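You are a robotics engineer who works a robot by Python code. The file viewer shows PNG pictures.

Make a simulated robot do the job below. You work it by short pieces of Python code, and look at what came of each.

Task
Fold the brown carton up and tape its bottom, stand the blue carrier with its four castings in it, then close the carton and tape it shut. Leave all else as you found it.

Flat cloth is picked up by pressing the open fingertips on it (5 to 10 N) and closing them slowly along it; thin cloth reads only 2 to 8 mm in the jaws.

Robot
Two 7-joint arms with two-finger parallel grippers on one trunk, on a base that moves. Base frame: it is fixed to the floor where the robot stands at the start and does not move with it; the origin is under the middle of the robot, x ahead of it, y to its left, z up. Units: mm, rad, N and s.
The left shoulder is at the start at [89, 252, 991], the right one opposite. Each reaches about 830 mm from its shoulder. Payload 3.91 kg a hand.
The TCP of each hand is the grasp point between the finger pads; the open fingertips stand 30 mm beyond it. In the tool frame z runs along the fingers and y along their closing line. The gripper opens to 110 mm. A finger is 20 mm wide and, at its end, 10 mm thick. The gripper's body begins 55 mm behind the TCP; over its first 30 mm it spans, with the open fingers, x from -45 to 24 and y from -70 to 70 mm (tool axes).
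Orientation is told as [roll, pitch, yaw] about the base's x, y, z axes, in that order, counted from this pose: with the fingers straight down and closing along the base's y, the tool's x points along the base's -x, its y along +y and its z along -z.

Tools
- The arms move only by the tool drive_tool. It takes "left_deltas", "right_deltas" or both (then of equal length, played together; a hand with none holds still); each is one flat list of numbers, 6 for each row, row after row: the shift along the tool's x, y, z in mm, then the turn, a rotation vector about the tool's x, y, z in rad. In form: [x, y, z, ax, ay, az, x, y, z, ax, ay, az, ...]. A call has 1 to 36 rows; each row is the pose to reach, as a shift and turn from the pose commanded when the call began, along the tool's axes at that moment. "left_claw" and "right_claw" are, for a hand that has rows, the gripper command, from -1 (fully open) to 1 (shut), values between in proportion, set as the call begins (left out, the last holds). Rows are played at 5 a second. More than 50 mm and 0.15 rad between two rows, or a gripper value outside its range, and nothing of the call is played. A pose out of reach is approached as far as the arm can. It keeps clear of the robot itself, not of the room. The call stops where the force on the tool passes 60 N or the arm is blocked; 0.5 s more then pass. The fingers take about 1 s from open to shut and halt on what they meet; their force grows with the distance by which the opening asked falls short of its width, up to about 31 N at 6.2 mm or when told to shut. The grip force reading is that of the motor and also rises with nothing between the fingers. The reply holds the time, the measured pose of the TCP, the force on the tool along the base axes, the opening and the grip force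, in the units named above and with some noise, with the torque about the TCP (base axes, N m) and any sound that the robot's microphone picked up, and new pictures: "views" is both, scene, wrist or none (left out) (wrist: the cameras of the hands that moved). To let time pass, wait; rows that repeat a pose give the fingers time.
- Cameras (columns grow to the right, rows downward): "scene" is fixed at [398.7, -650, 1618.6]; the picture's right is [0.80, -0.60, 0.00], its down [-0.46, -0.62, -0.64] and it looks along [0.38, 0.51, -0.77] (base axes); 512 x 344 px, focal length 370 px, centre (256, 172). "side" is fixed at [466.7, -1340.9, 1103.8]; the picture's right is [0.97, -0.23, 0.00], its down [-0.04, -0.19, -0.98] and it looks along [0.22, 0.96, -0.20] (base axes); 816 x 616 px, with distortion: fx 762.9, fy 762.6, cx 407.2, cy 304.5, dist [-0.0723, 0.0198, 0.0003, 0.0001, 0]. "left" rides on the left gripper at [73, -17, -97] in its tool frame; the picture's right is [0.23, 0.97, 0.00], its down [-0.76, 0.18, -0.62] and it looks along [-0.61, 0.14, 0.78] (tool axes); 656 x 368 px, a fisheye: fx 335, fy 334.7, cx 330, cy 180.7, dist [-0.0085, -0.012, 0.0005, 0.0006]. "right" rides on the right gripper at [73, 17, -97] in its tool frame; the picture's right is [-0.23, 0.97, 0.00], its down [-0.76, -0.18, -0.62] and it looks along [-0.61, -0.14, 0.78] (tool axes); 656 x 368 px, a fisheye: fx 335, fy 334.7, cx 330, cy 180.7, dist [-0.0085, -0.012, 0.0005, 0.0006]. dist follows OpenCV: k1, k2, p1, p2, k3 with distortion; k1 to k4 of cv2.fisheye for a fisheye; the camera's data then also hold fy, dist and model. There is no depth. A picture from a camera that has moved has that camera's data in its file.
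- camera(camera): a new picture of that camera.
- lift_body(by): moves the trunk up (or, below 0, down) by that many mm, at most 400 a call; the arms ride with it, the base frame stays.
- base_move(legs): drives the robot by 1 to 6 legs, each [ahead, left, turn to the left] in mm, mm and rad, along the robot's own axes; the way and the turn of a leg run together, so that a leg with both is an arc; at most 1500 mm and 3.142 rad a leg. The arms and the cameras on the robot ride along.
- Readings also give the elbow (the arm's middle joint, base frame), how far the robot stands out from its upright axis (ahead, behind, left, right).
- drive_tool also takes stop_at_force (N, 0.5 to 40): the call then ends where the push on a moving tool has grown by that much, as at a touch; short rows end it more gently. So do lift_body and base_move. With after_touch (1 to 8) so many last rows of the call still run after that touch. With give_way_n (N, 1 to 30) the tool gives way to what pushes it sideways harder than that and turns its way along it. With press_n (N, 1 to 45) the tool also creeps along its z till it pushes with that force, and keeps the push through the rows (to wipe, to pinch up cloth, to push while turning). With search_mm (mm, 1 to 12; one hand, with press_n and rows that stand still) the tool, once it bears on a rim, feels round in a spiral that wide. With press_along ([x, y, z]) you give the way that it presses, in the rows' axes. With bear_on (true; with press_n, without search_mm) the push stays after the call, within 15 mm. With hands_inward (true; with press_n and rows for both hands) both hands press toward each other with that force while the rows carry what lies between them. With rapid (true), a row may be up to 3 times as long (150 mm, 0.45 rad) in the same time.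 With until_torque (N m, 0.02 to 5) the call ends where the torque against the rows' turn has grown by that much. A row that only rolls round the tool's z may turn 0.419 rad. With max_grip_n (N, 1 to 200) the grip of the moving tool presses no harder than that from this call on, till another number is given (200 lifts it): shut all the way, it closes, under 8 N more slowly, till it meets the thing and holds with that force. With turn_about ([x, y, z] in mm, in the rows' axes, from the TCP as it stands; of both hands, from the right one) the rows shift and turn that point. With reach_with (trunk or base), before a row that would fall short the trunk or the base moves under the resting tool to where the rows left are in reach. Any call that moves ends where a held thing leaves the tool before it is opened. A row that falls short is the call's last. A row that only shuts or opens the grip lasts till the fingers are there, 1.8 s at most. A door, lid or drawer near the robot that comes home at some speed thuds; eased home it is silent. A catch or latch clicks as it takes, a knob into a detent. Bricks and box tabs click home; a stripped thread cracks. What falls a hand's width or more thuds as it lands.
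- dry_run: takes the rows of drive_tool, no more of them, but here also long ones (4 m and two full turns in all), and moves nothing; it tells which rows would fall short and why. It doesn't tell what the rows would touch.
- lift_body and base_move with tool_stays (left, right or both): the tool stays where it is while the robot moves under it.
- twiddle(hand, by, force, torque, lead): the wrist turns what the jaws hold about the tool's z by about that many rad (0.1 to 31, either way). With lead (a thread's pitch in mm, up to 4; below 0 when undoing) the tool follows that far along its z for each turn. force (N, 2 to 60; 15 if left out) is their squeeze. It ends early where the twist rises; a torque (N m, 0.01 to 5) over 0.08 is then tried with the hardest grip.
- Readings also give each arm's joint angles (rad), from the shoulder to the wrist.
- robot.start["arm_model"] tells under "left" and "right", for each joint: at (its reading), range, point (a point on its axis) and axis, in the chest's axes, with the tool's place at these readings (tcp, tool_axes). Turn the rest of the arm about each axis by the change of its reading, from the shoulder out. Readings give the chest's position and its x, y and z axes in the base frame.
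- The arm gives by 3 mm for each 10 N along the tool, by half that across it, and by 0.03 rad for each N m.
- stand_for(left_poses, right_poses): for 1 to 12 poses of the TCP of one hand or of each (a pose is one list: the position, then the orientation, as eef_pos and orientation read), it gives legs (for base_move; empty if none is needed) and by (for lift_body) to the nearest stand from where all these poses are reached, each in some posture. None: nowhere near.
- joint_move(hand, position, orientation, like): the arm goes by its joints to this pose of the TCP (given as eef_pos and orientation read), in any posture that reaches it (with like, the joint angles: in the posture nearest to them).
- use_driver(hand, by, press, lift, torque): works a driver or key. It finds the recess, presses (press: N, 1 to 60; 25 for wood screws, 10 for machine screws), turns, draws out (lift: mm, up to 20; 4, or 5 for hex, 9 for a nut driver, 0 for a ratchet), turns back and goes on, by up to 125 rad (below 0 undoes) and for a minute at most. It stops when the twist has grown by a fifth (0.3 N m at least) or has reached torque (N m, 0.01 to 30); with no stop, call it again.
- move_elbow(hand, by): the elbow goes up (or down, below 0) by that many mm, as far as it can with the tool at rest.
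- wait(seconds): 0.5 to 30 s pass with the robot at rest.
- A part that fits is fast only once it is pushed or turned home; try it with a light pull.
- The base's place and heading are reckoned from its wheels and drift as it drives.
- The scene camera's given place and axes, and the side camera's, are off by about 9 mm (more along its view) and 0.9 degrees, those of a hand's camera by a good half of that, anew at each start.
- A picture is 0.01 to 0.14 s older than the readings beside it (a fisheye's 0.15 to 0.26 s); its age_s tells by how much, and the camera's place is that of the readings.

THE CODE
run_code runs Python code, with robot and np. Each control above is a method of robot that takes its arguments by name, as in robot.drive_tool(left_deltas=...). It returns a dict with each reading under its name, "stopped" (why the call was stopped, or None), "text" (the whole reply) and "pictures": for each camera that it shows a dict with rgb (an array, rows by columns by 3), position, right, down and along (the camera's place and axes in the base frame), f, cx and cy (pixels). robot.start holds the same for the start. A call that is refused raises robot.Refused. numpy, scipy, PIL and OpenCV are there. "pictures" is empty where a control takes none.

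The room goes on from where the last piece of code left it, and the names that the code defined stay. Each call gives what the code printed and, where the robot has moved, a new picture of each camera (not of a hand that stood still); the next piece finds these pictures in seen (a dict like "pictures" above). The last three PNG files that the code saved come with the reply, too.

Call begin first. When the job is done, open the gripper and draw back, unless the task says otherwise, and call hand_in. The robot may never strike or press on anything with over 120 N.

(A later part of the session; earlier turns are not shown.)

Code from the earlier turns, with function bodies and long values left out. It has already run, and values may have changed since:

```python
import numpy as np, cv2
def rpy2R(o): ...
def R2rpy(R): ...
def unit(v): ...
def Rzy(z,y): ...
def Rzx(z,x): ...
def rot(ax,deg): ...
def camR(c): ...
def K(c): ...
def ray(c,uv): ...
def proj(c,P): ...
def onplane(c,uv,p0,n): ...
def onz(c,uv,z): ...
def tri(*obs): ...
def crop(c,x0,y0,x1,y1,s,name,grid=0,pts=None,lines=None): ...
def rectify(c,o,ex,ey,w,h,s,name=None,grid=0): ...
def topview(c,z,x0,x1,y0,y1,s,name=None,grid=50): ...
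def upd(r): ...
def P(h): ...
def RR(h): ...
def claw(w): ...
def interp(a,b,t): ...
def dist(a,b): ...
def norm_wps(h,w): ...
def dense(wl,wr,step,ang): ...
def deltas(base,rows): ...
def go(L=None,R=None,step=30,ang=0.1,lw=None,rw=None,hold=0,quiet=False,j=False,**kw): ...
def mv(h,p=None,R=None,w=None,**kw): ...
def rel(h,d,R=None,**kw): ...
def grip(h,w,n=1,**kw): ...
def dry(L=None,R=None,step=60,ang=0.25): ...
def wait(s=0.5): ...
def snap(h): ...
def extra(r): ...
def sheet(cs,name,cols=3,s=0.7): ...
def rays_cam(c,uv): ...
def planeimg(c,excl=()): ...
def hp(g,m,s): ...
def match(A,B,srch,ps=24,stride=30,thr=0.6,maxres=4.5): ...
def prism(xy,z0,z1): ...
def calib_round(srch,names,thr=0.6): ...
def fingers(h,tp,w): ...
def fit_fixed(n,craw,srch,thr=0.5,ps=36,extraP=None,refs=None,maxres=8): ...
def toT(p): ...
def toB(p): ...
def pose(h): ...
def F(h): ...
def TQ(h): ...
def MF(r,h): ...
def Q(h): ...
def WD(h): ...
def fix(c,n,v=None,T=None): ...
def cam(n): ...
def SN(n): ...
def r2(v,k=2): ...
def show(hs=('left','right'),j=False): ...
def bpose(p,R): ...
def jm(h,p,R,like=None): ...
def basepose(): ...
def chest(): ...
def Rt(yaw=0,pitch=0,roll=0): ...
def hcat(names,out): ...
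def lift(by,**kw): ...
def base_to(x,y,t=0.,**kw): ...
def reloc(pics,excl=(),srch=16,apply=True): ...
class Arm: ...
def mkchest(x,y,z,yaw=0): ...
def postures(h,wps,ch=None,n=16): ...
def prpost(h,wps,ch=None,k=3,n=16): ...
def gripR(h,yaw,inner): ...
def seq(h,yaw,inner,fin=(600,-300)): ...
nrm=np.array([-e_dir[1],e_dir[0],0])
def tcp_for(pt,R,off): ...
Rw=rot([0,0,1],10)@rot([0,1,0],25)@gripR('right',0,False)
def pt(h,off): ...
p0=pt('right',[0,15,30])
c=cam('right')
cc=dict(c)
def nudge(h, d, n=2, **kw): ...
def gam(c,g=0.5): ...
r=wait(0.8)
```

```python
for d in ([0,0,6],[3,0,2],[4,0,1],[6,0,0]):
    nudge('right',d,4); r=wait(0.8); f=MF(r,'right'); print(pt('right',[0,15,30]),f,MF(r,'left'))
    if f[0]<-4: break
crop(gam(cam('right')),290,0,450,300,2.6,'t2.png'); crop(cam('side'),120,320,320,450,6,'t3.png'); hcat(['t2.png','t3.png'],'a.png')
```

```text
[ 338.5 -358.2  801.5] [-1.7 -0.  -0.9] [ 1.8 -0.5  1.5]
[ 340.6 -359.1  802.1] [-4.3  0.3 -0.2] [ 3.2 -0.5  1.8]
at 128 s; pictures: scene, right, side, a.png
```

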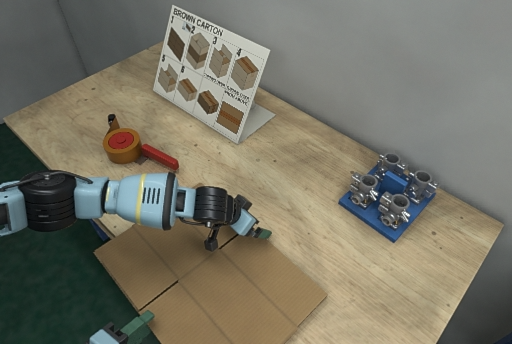

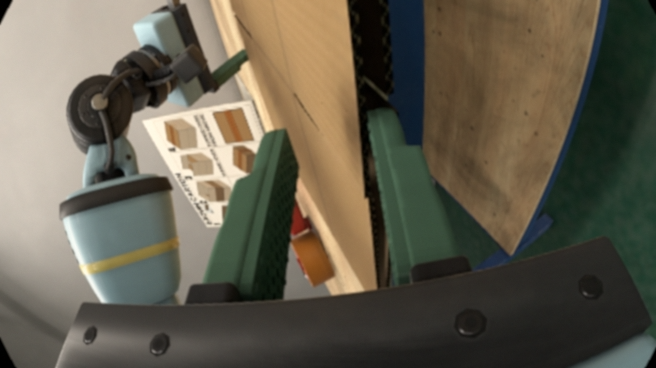

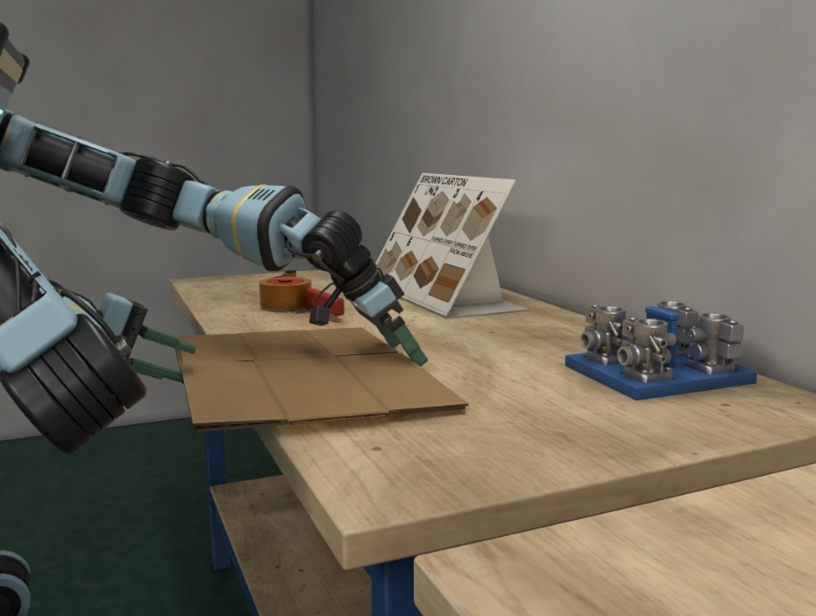

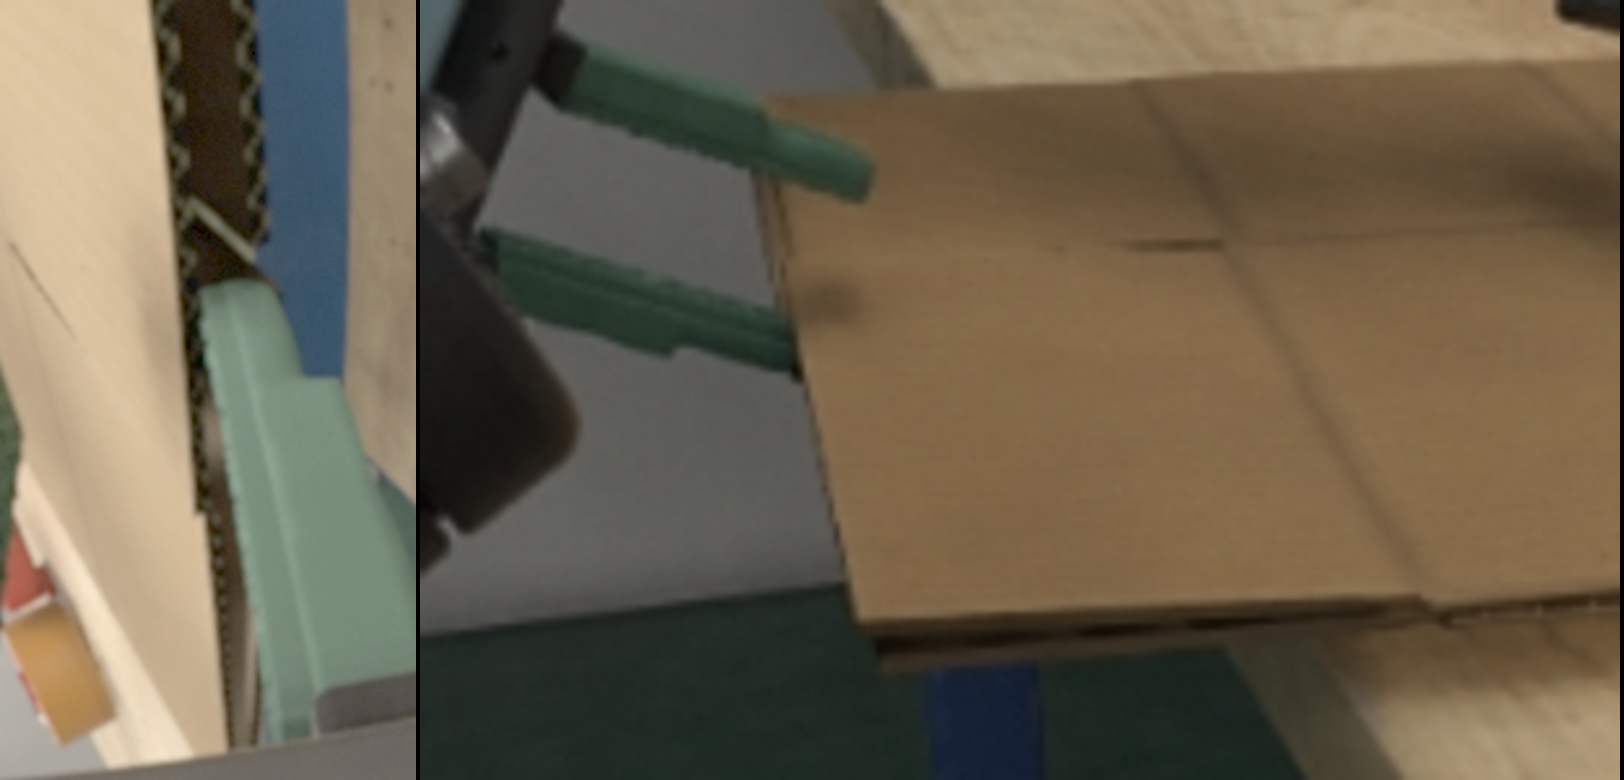

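```python
nudge('right',[-3,0,-6],4); nudge('right',[0,0,-6],4); r=wait(0.8); print(pt('right',[0,15,30]),MF(r,'right'),MF(r,'left'))
mv('left',P('left')+[12,0,10],quiet=True,step=8); mv('left',P('left')+[0,0,35],quiet=True)
Rb2=Rt(-2.9,-15,0)
mv('left',[480,-385,850],Rb2,quiet=True); mv('left',[480,-385,832],Rb2,quiet=True)
mv('left',[480,-385,812],Rb2,step=1.5,stop_at_force=8)
r=wait(0.8); print(pt('right',[0,15,30]),MF(r,'right'),MF(r,'left'))
crop(gam(cam('right')),290,0,450,300,2.6,'t2.png'); crop(cam('side'),120,320,320,450,6,'t3.png'); hcat(['t2.png','t3.png'],'a.png')
```

```text
[ 338.8 -358.9  792.4] [-0.6  0.   1.1] [1.4 0.2 2.1]
  >> stopped in row 9 (left hand): the force on the tool changed by as much as was asked; the commanded pose now lies on the row's line, as far along as the tool got
L p [ 479.4 -385.1  827.3] z [0.26, -0.02, -0.97] y [0.05, 1.0, -0.0] F [0.3 0.7 0.8] T [0.02, -0.01, -0.01] w 109.9 g 0.0
[ 338.8 -358.9  792.4] [-0.5  0.  -0.1] [-0.4 -1.2  1.7]
at 139 s; pictures: scene, right, left, side, a.png
```

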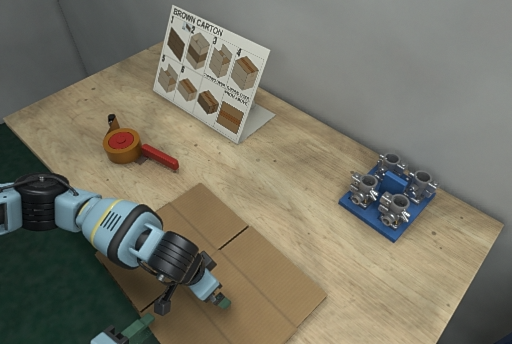

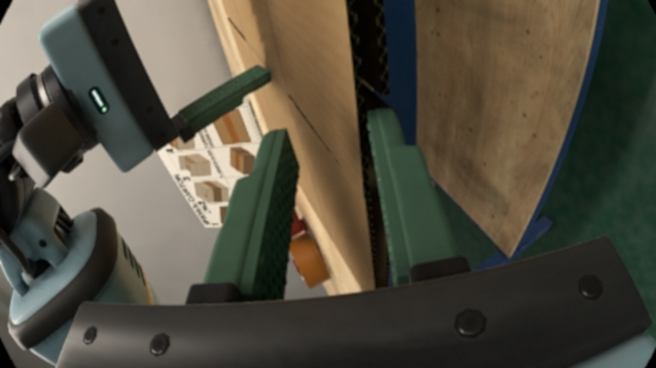

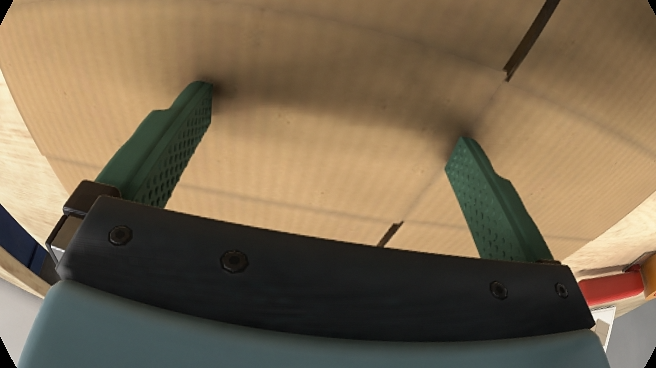

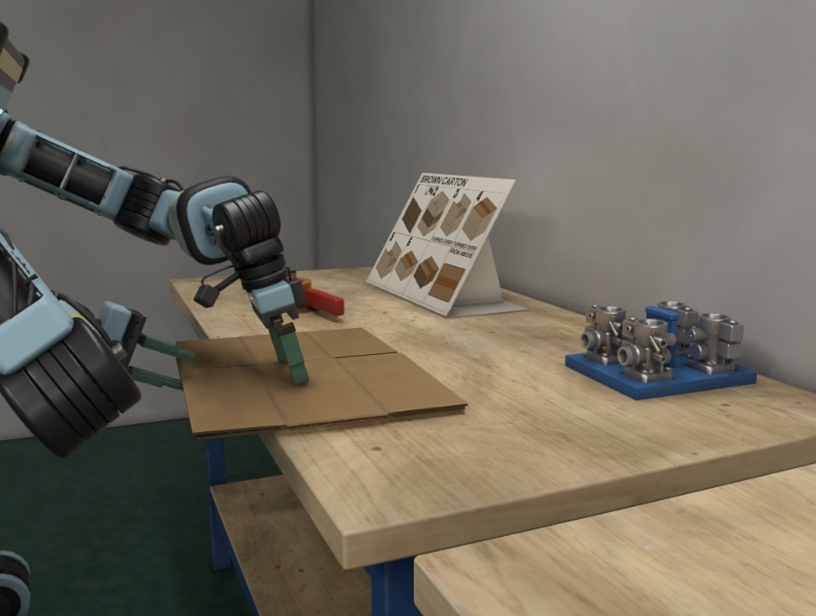

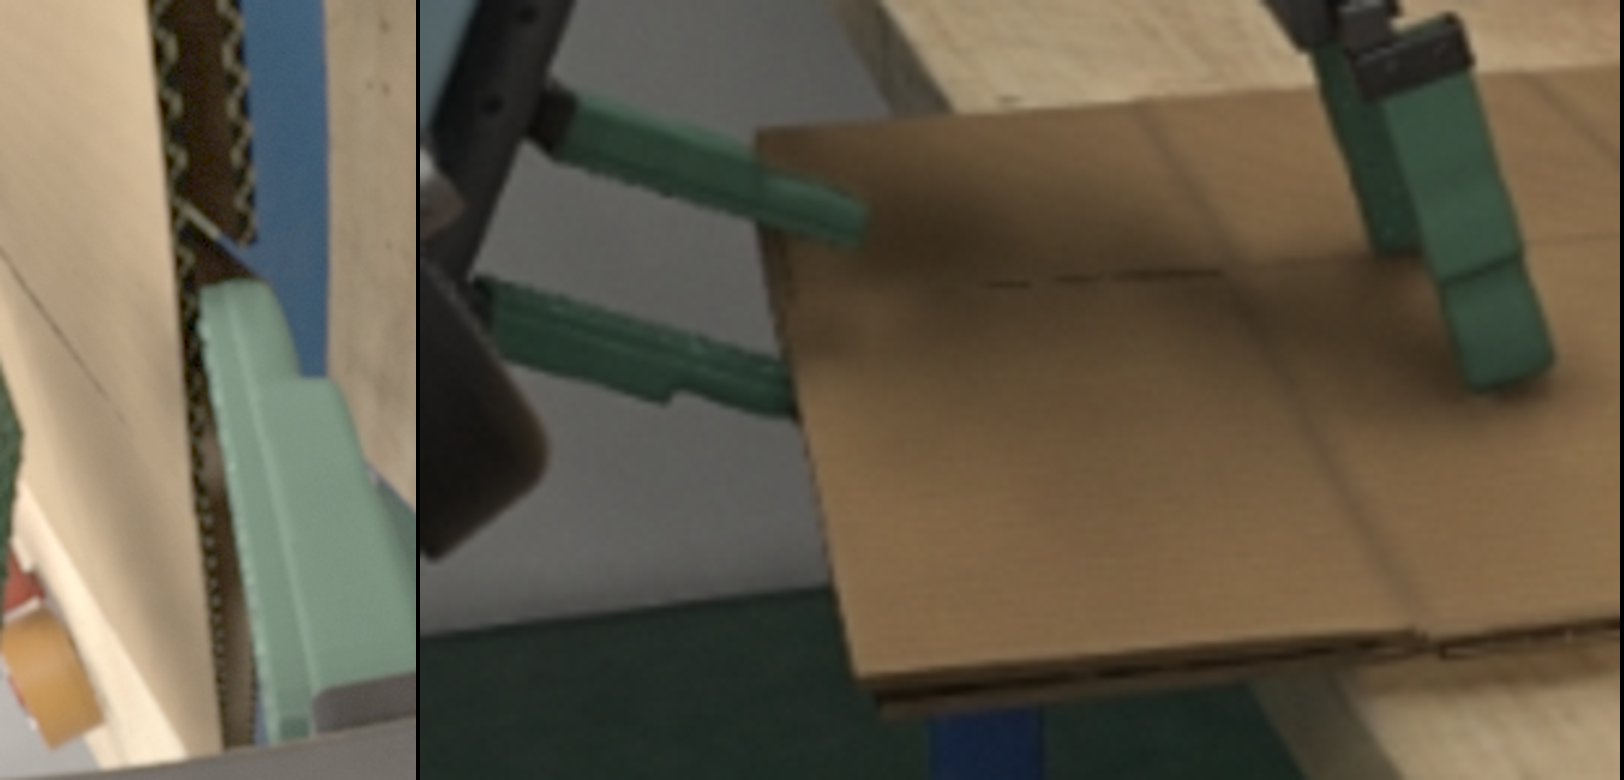

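```python
nudge('left',[0,0,-2]); r=wait(0.8); print('L',MF(r,'left'))
for d in ([0,0,5],[1,0,5],[3,0,1],[5,0,1],[6,0,0]):
    nudge('right',d,4); r=wait(0.8); f=MF(r,'right'); print(pt('right',[0,15,30]),f,MF(r,'left'))
    if f[0]<-5: break
crop(gam(cam('right')),290,0,450,300,2.6,'t2.png'); crop(cam('side'),120,320,320,450,6,'t3.png'); hcat(['t2.png','t3.png'],'a.png')
```

```text
L [-1.8  0.2  2.8]
[ 338.6 -359.   795. ] [-0.8 -0.4 -1.2] [ 0.1 -0.   4.5]
[ 338.8 -358.1  799.8] [-2.4  0.4 -1.7] [ 0.3 -1.   4.3]
[ 341.5 -360.1  800.5] [-2.2  0.4 -1.7] [ 1.1 -0.6  4.6]
[ 348.5 -358.   803.2] [-2.8  0.1 -1.6] [ 1.9 -0.2  4.2]
[ 352.3 -359.2  803. ] [-3.2  0.1 -2.2] [2.3 0.2 4.4]
at 149 s; pictures: scene, right, side, a.png
```

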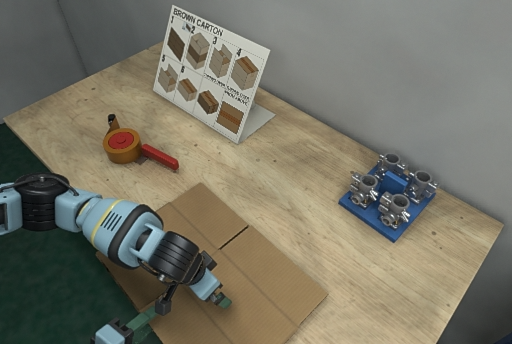

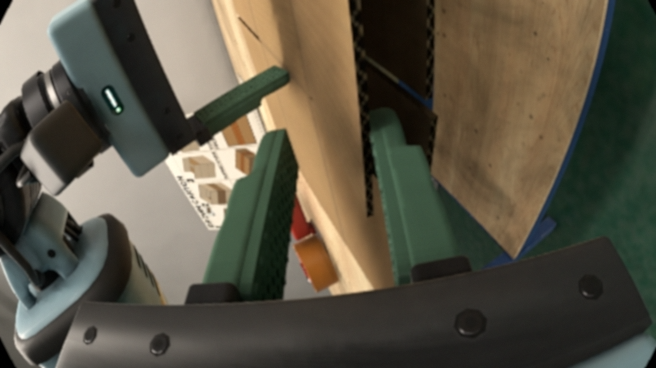

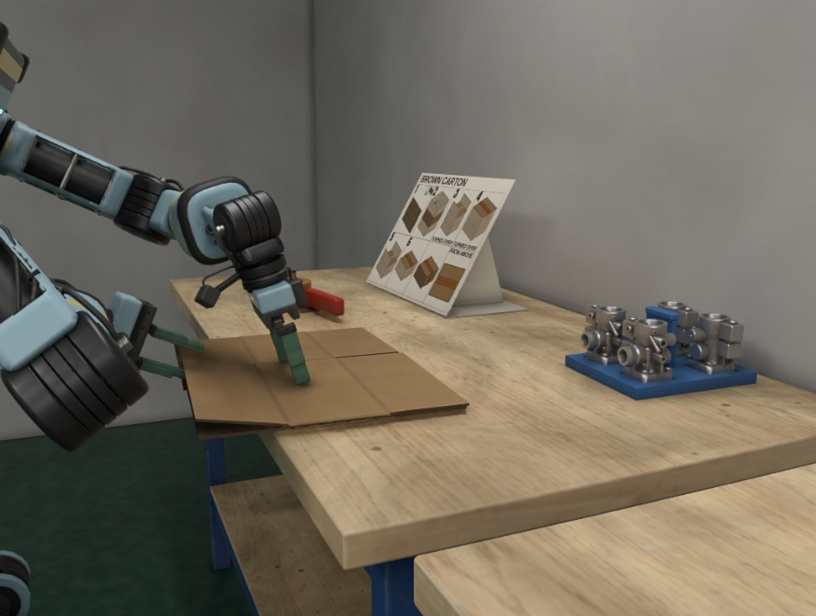

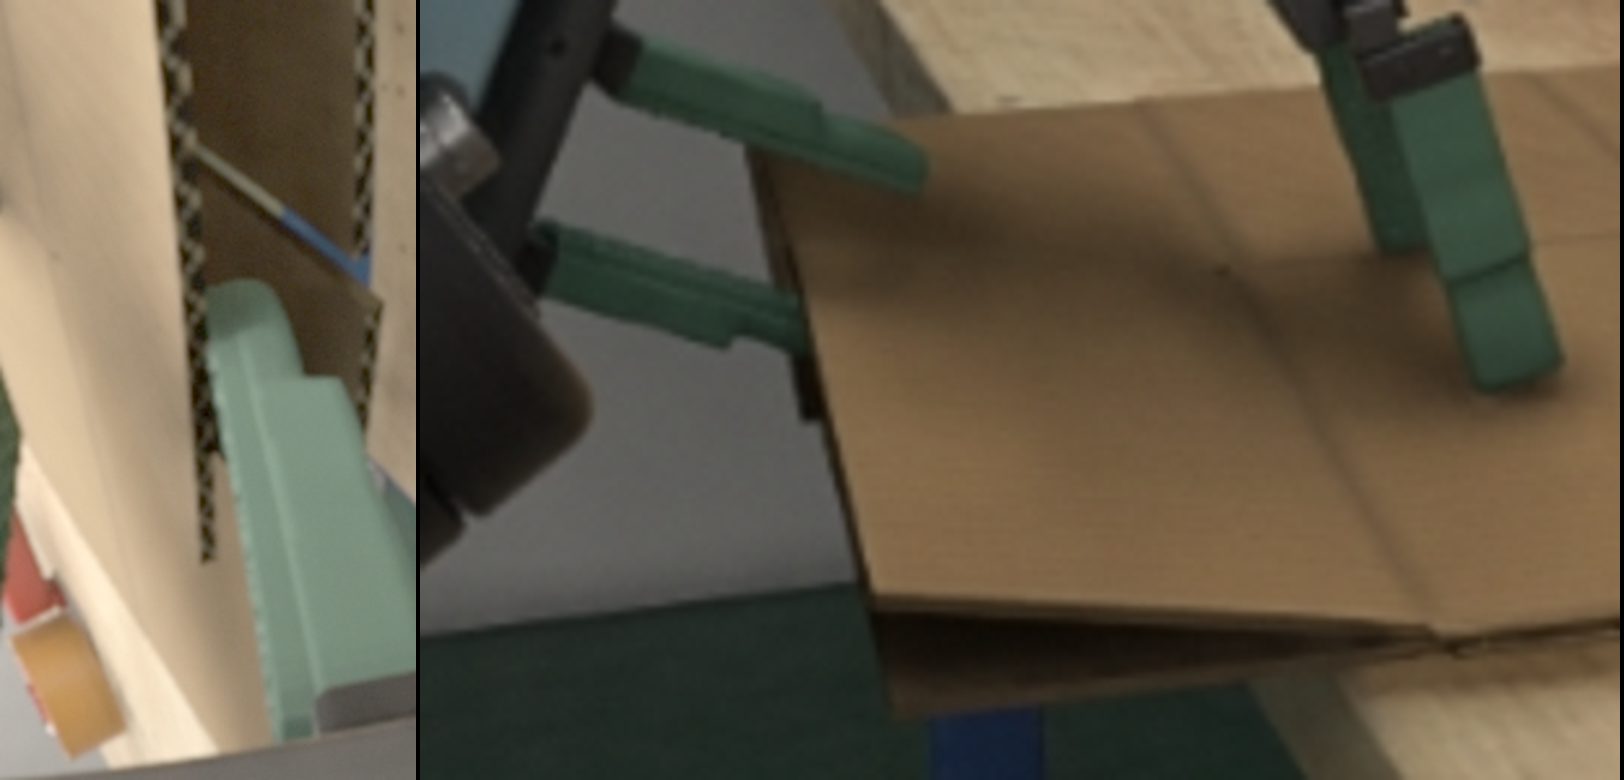

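```python
o=[0,15,30]; p0=pt('right',o)
R1=rot([0,0,1],12)@rot([0,1,0],10)@gripR('right',0,False); R2_=rot([0,0,1],15)@gripR('right',0,False)
mv('right',[(tcp_for(p0+[4,-5,1],R1,o),R1),(tcp_for([366,-385,804],R2_,o),R2_)],step=5,ang=0.04,stop_at_force=10)
mv('right',tcp_for([378,-480,805],R2_,o),R2_,step=5,stop_at_force=10)
r=wait(0.8); print(pt('right',o),MF(r,'right'),MF(r,'left'))
```

```text
R p [ 338.1 -393.2  818. ] z [0.97, 0.26, -0.0] y [-0.0, 0.0, -1.0] F [-0.2  2.2 -2.3] T [0.03, 0.07, 0.04] w 30.5 g 1.2
R p [ 348.4 -486.5  821.2] z [0.97, 0.26, 0.0] y [0.0, -0.0, -1.0] F [-0.7  1.4 -2.4] T [0.01, 0.08, 0.04] w 30.5 g 1.4
[ 377.5 -478.9  806.3] [-0.8  1.6 -2.3] [ 0.1 -1.9  4.8]
at 158 s; pictures: scene, right, side
```

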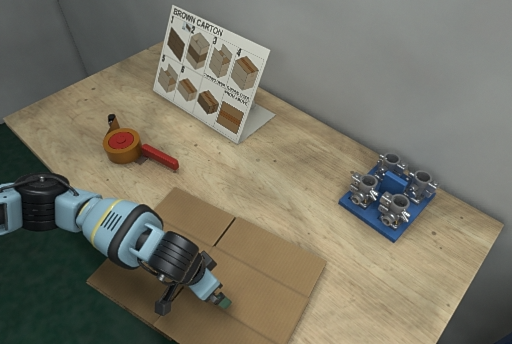

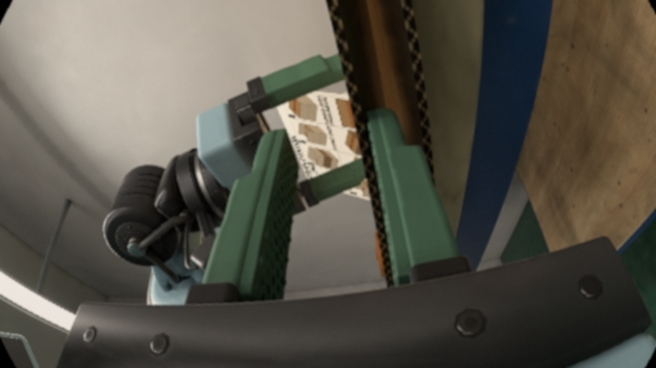

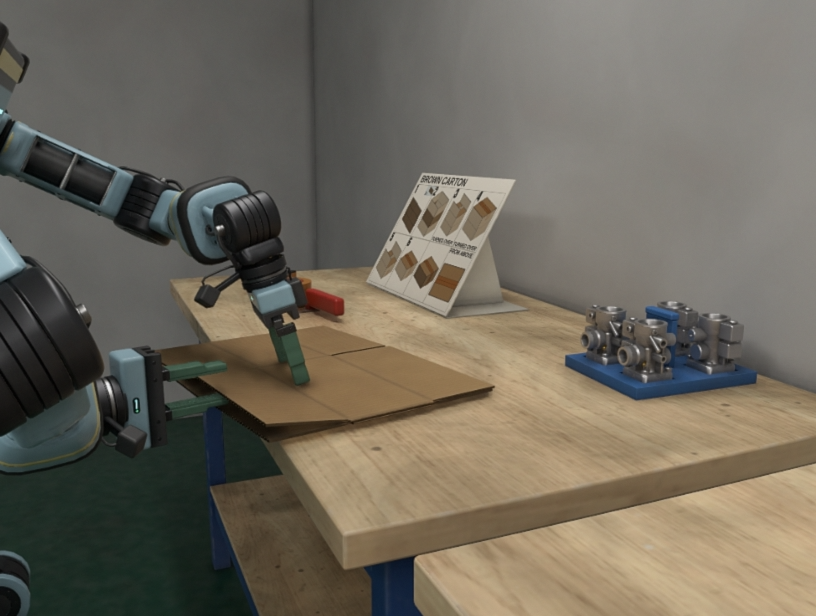

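```python
s=SN('scene')
pts={'FL':((174.5,187),786),'slotF_out':((235,218.5),793),'slotF_in':((213.5,246),793),'FR':((326,262),793),'NL':((87,282),786)}
for k,(uv,z) in pts.items(): print(k,onz(s,uv,z))
topview(s,790,250,750,-700,-50,1.8,'a.png',50)
```

```text
FL [614.9 -91.8 786. ]
slotF_out [ 654.9 -295.9  793. ]
slotF_in [ 561.  -315.1  793. ]
FR [ 717.7 -544.   793. ]
NL [ 296.5 -167.5  786. ]
at 158 s; pictures: a.png
```

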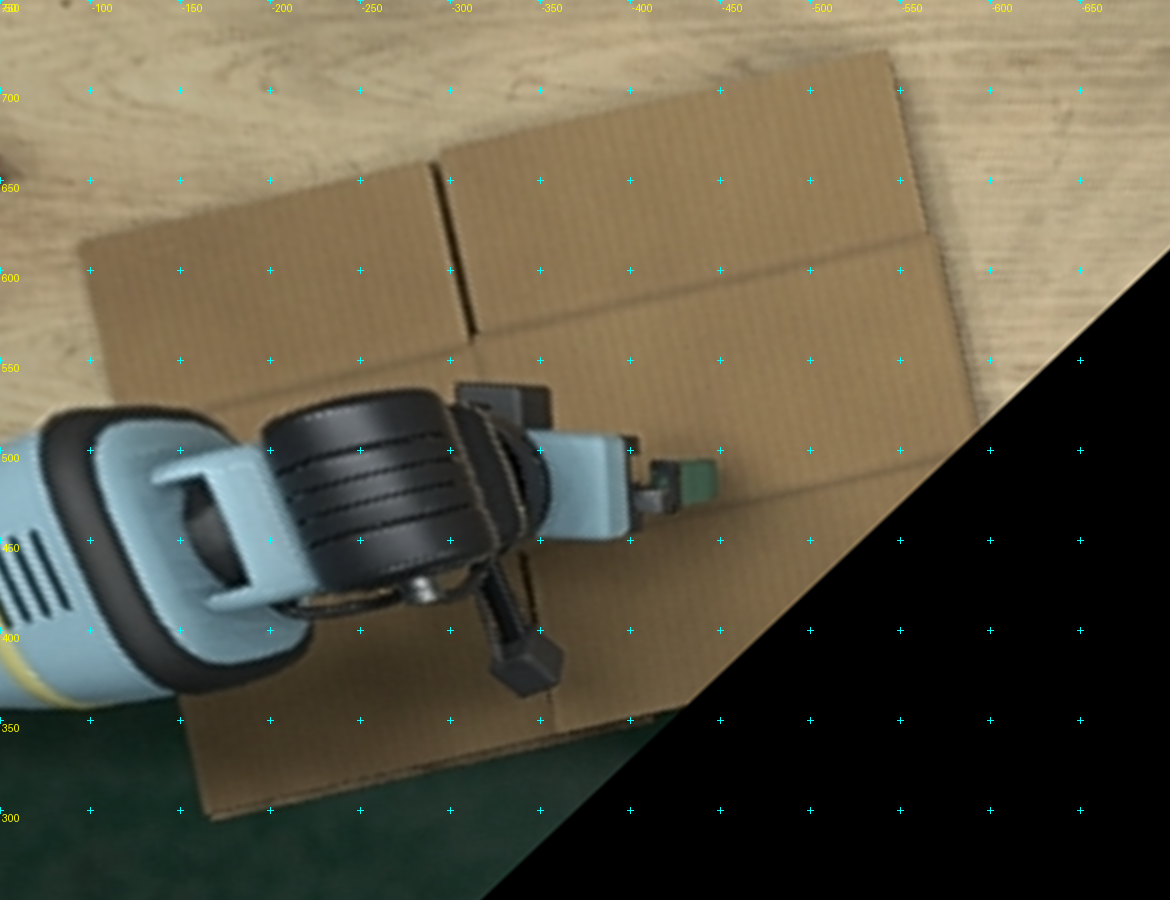

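```python
for k in range(6):
    nudge('left',[0,0,-2]); r=wait(0.6); f=MF(r,'left'); print('L',P('left'),f)
    if f[2]>13: break
nrm=np.array([0.975,0.2217,0]); e_dir=np.array([0.2217,-0.975,0])
p0=pt('right',o)
mv('right',tcp_for(p0+nrm*45+[0,0,-2],R2_,o),R2_,step=4,stop_at_force=10)
r=wait(0.8); print(pt('right',o),MF(r,'right'),MF(r,'left'))
```

```text
L [ 481.3 -385.9  826.2] [ 0.1 -0.8  7.3]
L [ 481.3 -386.   826.2] [-0.7  0.4 11.8]
L [ 480.9 -385.2  826.3] [ 0.8 -0.4 17.7]
R p [ 391.4 -478.2  818.8] z [0.97, 0.26, -0.01] y [-0.01, -0.0, -1.0] F [-4.4 -1.5 -4.7] T [-0.01, 0.22, -0.04] w 30.7 g 2.7
[ 420.5 -470.4  803.7] [-4.4 -0.8 -4.7] [ 2.5  0.6 16.7]
at 165 s; pictures: scene, right, side
```

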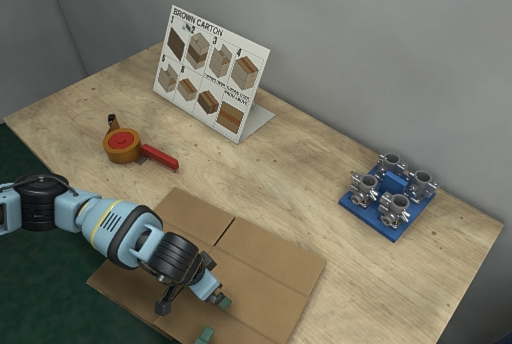

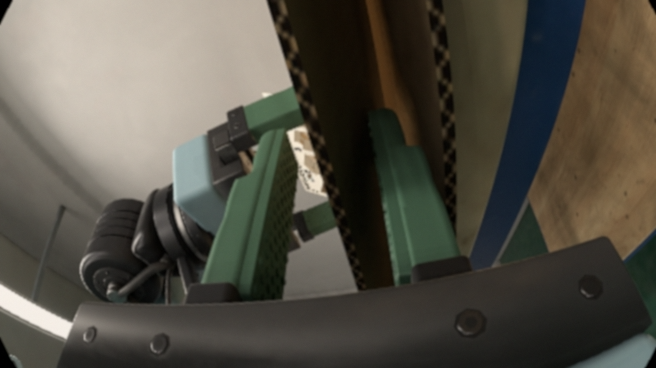

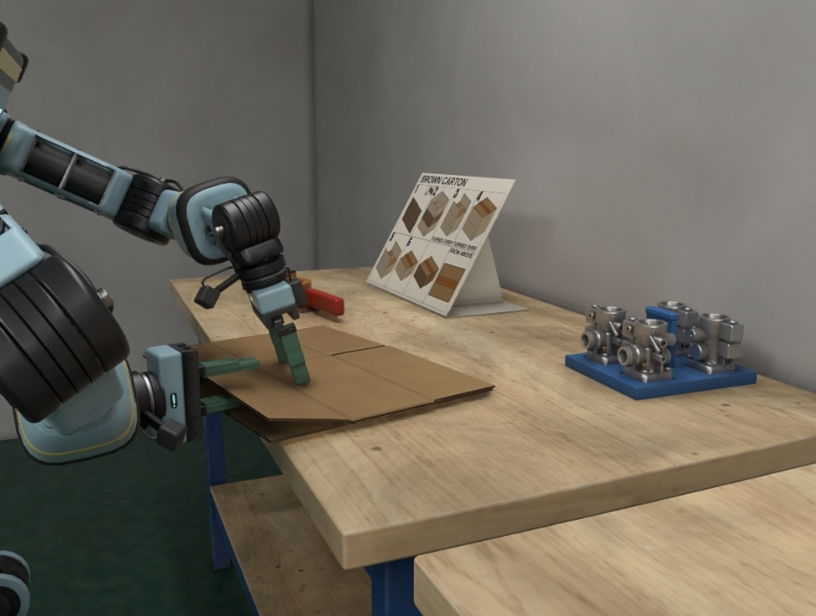

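```python
Z=np.array([0,0,1.])
def flapR(n,e,tilt,yaw):
    t=np.radians(tilt); nf=n*np.cos(t)-Z*np.sin(t); up=Z*np.cos(t)+n*np.sin(t); y=np.radians(yaw)
    return Rzy(nf*np.cos(y)-e*np.sin(y),-up)
R3=flapR(nrm,e_dir,14,12); p0=pt('right',o)
mv('right',tcp_for(p0,R3,o),R3,step=4,ang=0.04,stop_at_force=10)
for w in (20,10):
    mv('right',tcp_for(p0,R3,[0,w/2,30]),R3,w=w,step=2,hold=1,quiet=True)
mv('right',tcp_for(p0,R3,[0,1.5,30]),R3,w=0,step=2,hold=4)
r=wait(0.6); print(MF(r,'right'),MF(r,'left'))
mv('left',P('left')+[0,0,25],step=5,quiet=True)
mv('left',[430,-150,960],Rt(0,-25,0))
r=wait(0.6); print(MF(r,'right'),TQ('right'))
```

```text
R p [ 399.1 -479.3  825.7] z [0.88, 0.41, -0.23] y [-0.23, -0.05, -0.97] F [-1.7 -0.7 -2.7] T [0.06, -0.05, -0.04] w 30.7 g 1.6
R p [ 394.2 -484.2  812.9] z [0.88, 0.41, -0.23] y [-0.23, -0.05, -0.97] F [ 0.3 -1.5  0.8] T [0.05, -0.18, -0.03] w 2.8 g 30.6
[ 1.2 -2.   0.1] [ 2.   1.2 17.1]
  !! left off by 7.6 mm 0.008 rad
L p [ 429.  -147.6  958.9] z [0.43, 0.0, -0.91] y [0.0, 1.0, 0.0] F [-0.4 -0.1  0.5] T [0.01, -0.03, 0.05] w 110.0 g 0.0
[ 0.1 -0.8  1.1] [ 0.1 -0.3 -0.1]
at 175 s; pictures: scene, right, left, side
```

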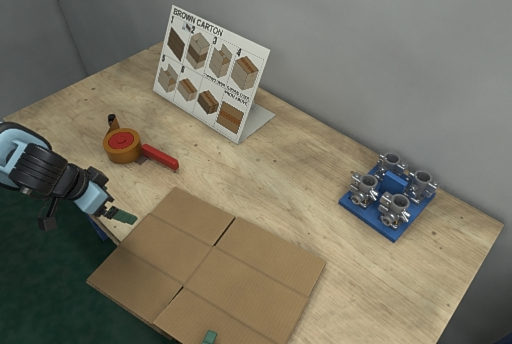

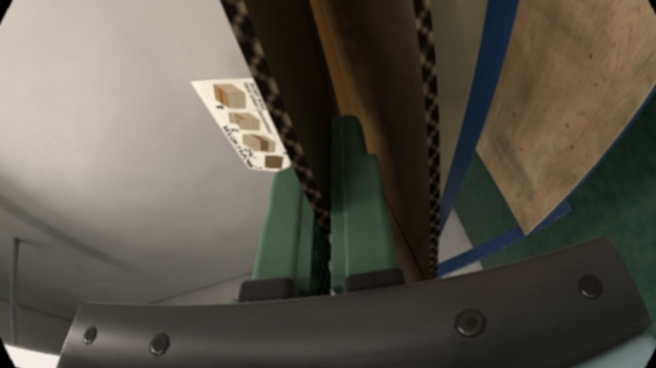

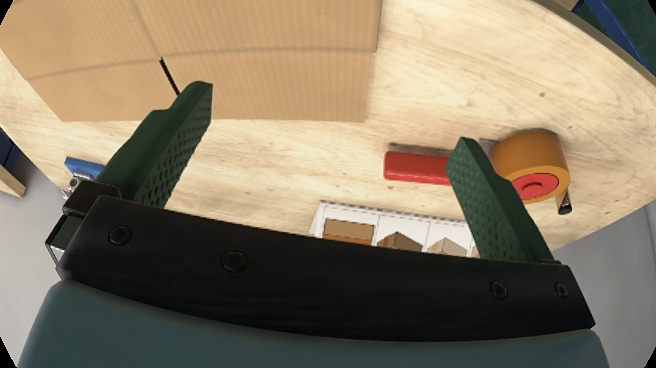

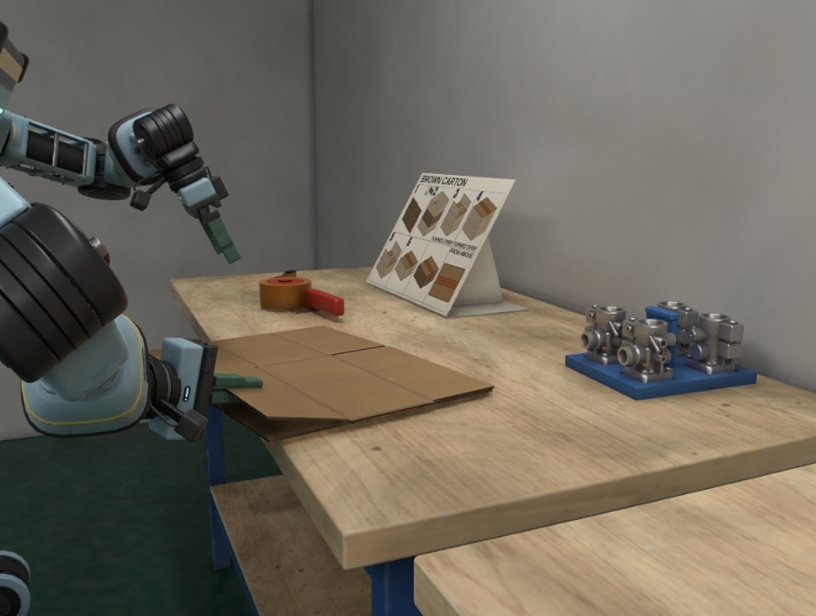

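```python
pr=P('right')
base_to(-110,-330,0,tool_stays='right'); show(j=True); print(P('right')-pr)
EN=np.array([296.5,-167.5,0])
RL=flapR(nrm,e_dir,0,-30)
pL=EN+e_dir*228+nrm*(-45)+Z*790
print(pL)
r=dry(L=[([400,-130,930],RL),([300,-200,900],RL),(pL+[-20,20,70],RL),(pL,RL),(pL+nrm*70,RL)])
RL2=Rzy(RL[:,2],Z)
r=dry(L=[([400,-130,930],RL2),([300,-200,900],RL2),(pL+[-20,20,70],RL2),(pL,RL2),(pL+nrm*70,RL2)])
```

```text
base [-109.751, -325.673, 0.003] out [536.0, 283.0, 543.0, 555.0]
L p [ 348.6 -149.   958.9] z [0.42, 0.0, -0.91] y [-0.0, 1.0, 0.0] F [0.4 0.3 0.4] T [0.0, -0.06, -0.02] w 110.0 g 0.1 q [1.57, 0.8, -1.18, 2.26, -2.19, 1.71, -1.84] el [ 184.2  141.  1062.9]
R p [ 393.7 -483.4  813.5] z [0.88, 0.41, -0.23] y [-0.22, -0.05, -0.97] F [-1.9 -0.1  0.8] T [0.04, -0.33, 0.02] w 2.8 g 31.4 q [1.42, 0.85, -1.88, 1.95, -0.82, -0.89, 0.5] el [ 150.7 -813.9 1015.8]
[-1.  -1.   0.5]
[ 303.2 -399.8  790. ]
left hand would fall short: row 11, 12, 13, 14, 15, 16, 17, 18 (row 11: the arm would meet the robot's body; short by 36.0 mm and 0.0 rad; the last pose is in reach with the trunk moved by -50.0 mm; with reach_with the robot looks for a place from which the rows are in reach)
left hand would fall short: row 5, 6, 7, 8, 9, 10, 11, 12, 13, 14, 15, 16, 17, 18, 19, 20 (row 5: joint 3, 5 at its end (1 is at the shoulder); short by 2.0 mm and 0.052 rad; another posture of the arm reaches the last pose; with reach_with the robot looks for a place from which the rows are in reach)
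at 177 s; pictures: scene, left, side
```

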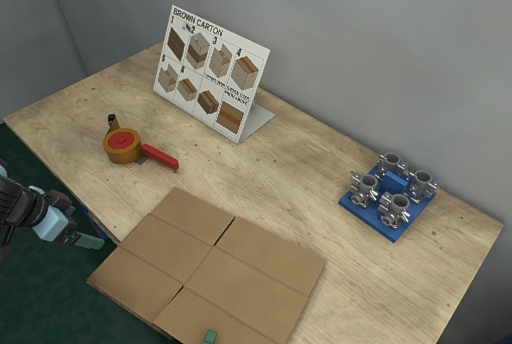

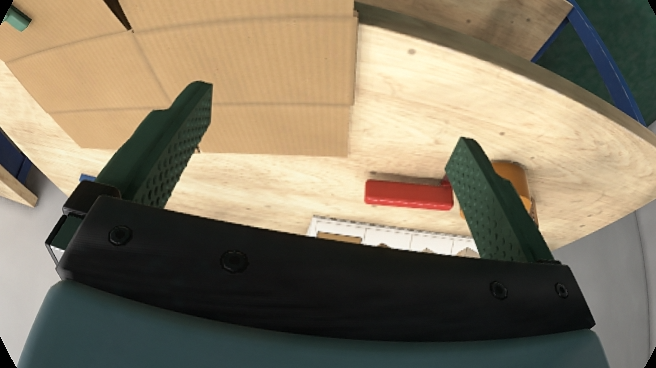

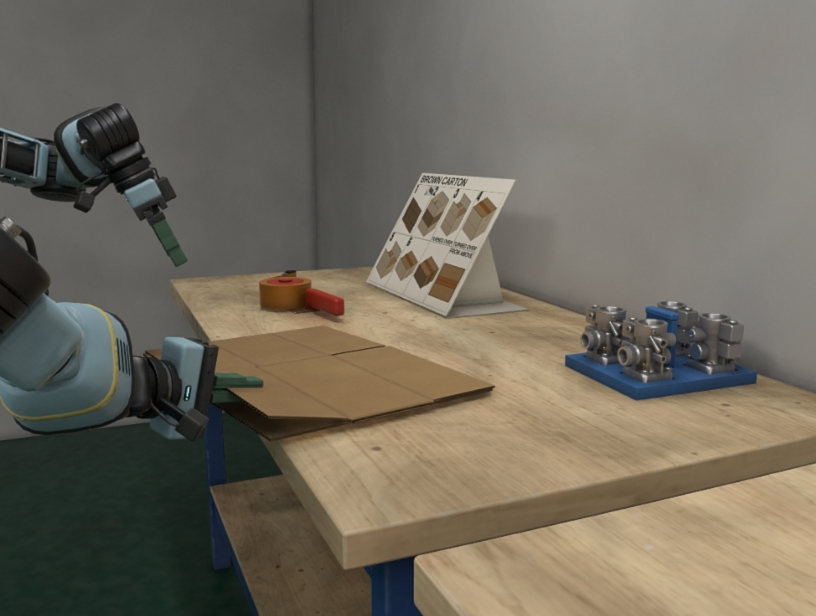

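```python
def dq(L=None,R=None,step=60,ang=0.25,n=230):
    rows=dense(L,R,step,ang); a={}
    for h in rows:
        rr=rows[h]
        if len(rr)>36: rr=[rr[int(k)] for k in np.linspace(0,len(rr)-1,36)]
        a[h+'_deltas']=deltas(pose(h),rr); N=len(rr)
    t=robot.dry_run(**a)['text']
    import re
    t=re.sub(r'row (\d+)(, \d+)+ \(',r'row \1.. (',t).replace('; with reach_with the robot looks for a place from which the rows are in reach','').replace(' (1 is at the shoulder)','')
    return '[%d rows] '%N+t[:n]
pre=[([400,-130,930],RL),([300,-150,880],RL),([280,-200,800],RL)]
for nm,w in {'left80':[(pL+[0,80,0],RL)],'left40':[(pL+[0,40,0],RL)],'pL':[(pL,RL)],'fwd':[(pL+[70,80,0],RL),(pL+[70,0,0],RL)],'high':[(pL+[70,80,200],RL),(pL+[0,0,200],RL)],'low':[(pL+[0,80,-100],RL),(pL+[0,0,-150],RL)]}.items():
    print(nm,dq(L=pre+w))
```

```text
left80 [14 rows] left hand would fall short: row 13 (row 13: the arm would meet the robot's body; short by 26.0 mm and 0.0 rad; another posture of the arm reaches the last pose)
left40 [14 rows] left hand would fall short: row 13.. (row 13: the arm would meet the robot's body; short by 52.0 mm and 0.0 rad; the last pose is in reach with the trunk moved by -50.0 mm)
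pL [15 rows] left hand would fall short: row 13.. (row 13: the arm would meet the robot's body; short by 45.0 mm and 0.0 rad; the last pose is in reach with the trunk moved by -50.0 mm)
fwd [16 rows] left hand would fall short: row 13.. (row 13: the arm would meet the robot's body; short by 24.0 mm and 0.0 rad; the last pose is in reach with the trunk moved by -50.0 mm)
high [18 rows] left hand would fall short: row 13.. (row 13: the arm would meet the robot's body; short by 36.0 mm and 0.0 rad; another posture of the arm reaches the last pose)
low [16 rows] left hand would fall short: row 16 (row 16: the arm would meet the robot's body; short by 21.0 mm and 0.0 rad; another posture of the arm reaches the last pose)
at 177 s; pictures: scene, side
```

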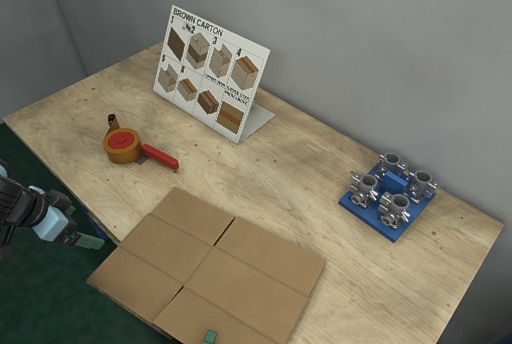

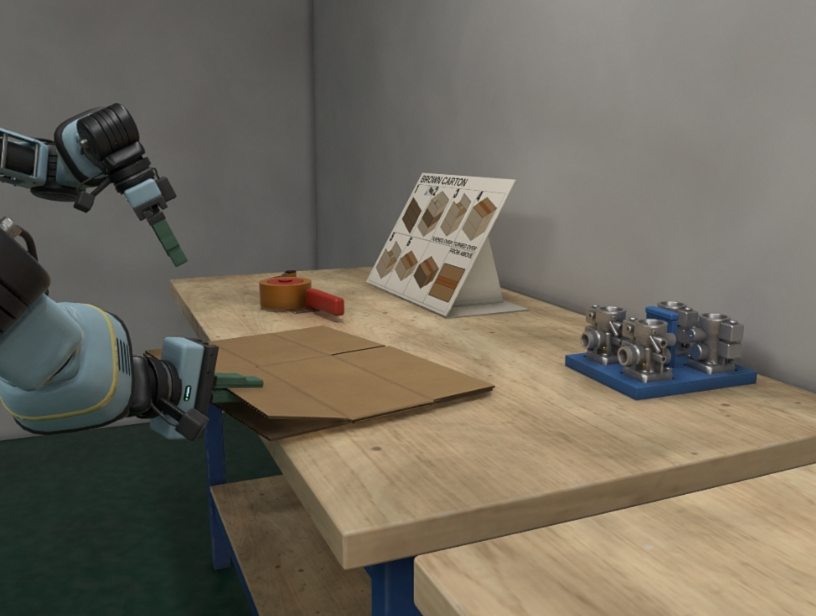

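```python
mv('left',[([400,-130,930],RL),([290,-130,890],RL),([235,-160,850],RL),([235,-200,815],RL)],w=30,j=True)
def elbow(h,by):
    r=upd(robot.move_elbow(hand=h,by=float(by))); e=extra(r)
    if e: print('  >>',e)
    show(h,True)
elbow('left',100)
for nm,w in {'left80':[(pL+[-20,80,0],RL)],'pL':[(pL,RL)],'in':[(pL,RL),(pL+nrm*70,RL)]}.items():
    print(nm,dq(L=w,step=30))
```

```text
L p [ 236.1 -199.1  814.6] z [0.95, -0.3, 0.0] y [-0.0, -0.0, -1.0] F [-0.2  1.1  0.1] T [0.02, -0.02, -0.02] w 30.3 g 0.1 q [-0.21, 0.19, -0.34, 2.12, -2.52, -0.14, -2.24] el [-223.8  -22.5  877.2]
  >> left hand out of reach, approached as far as the arm can: row 1
L p [ 236.1 -199.2  814.5] z [0.95, -0.3, -0.0] y [-0.0, -0.0, -1.0] F [-0.3  0.7 -0.2] T [-0.03, -0.01, 0.0] w 30.3 g 0.1 q [0.94, 0.81, -1.81, 2.13, -1.31, -1.34, -2.83] el [ 64.9 142.9 933.7]
left80 [5 rows] every row is in reach
pL [8 rows] every row is in reach
in [11 rows] every row is in reach
at 186 s; pictures: scene, left, side
```

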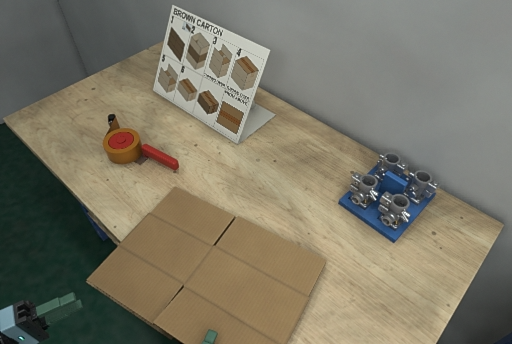

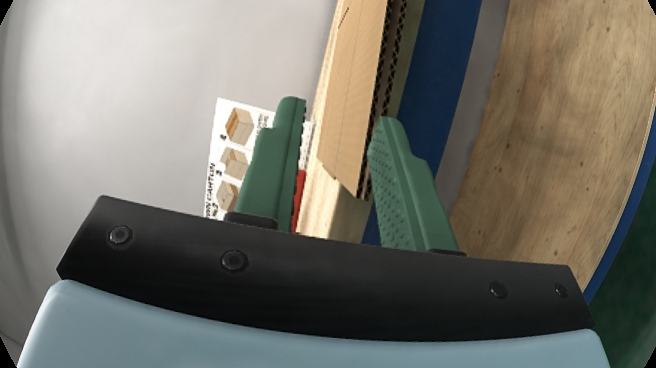

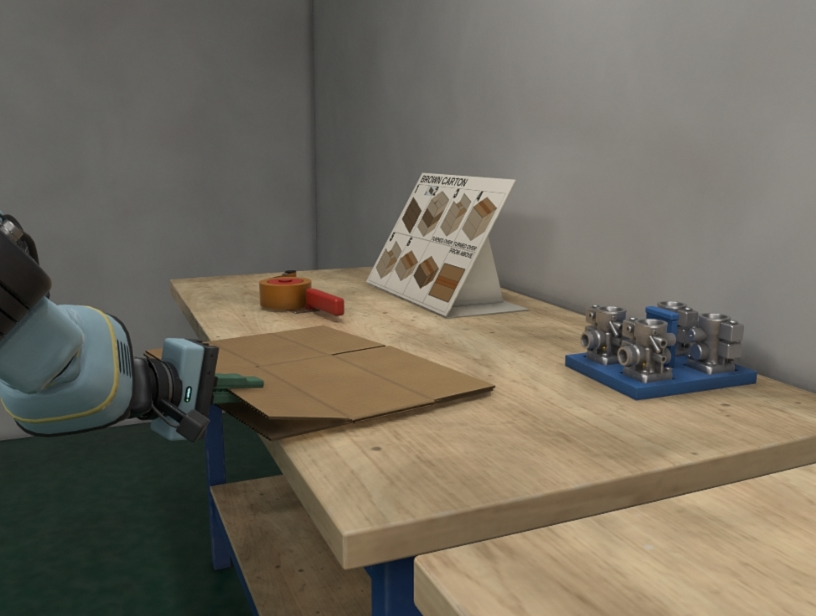

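```python
zL=RL[:,2]; cross=EN+e_dir*224
mv('left',cross-zL*55+Z*785,RL,w=12,step=20,j=True)
wait(0.5); c=cam('left'); print(c['position'])
rectify(gam(c,0.6),EN+e_dir*150+[0,0,830],e_dir,[0,0,-1],200,75,6,'a.png',10)
```

```text
L p [ 295.8 -369.9  784.6] z [0.96, -0.29, 0.0] y [-0.0, -0.0, -1.0] F [-0.8 -0.7 -0.4] T [-0.02, 0.01, -0.02] w 12.4 g 0.0 q [0.95, 0.27, -1.7, 1.69, -1.14, -1.31, -2.94] el [106.7 -16.9 870.2]
[ 180.5 -405.1  805.4]
at 189 s; pictures: scene, left, side, a.png
```

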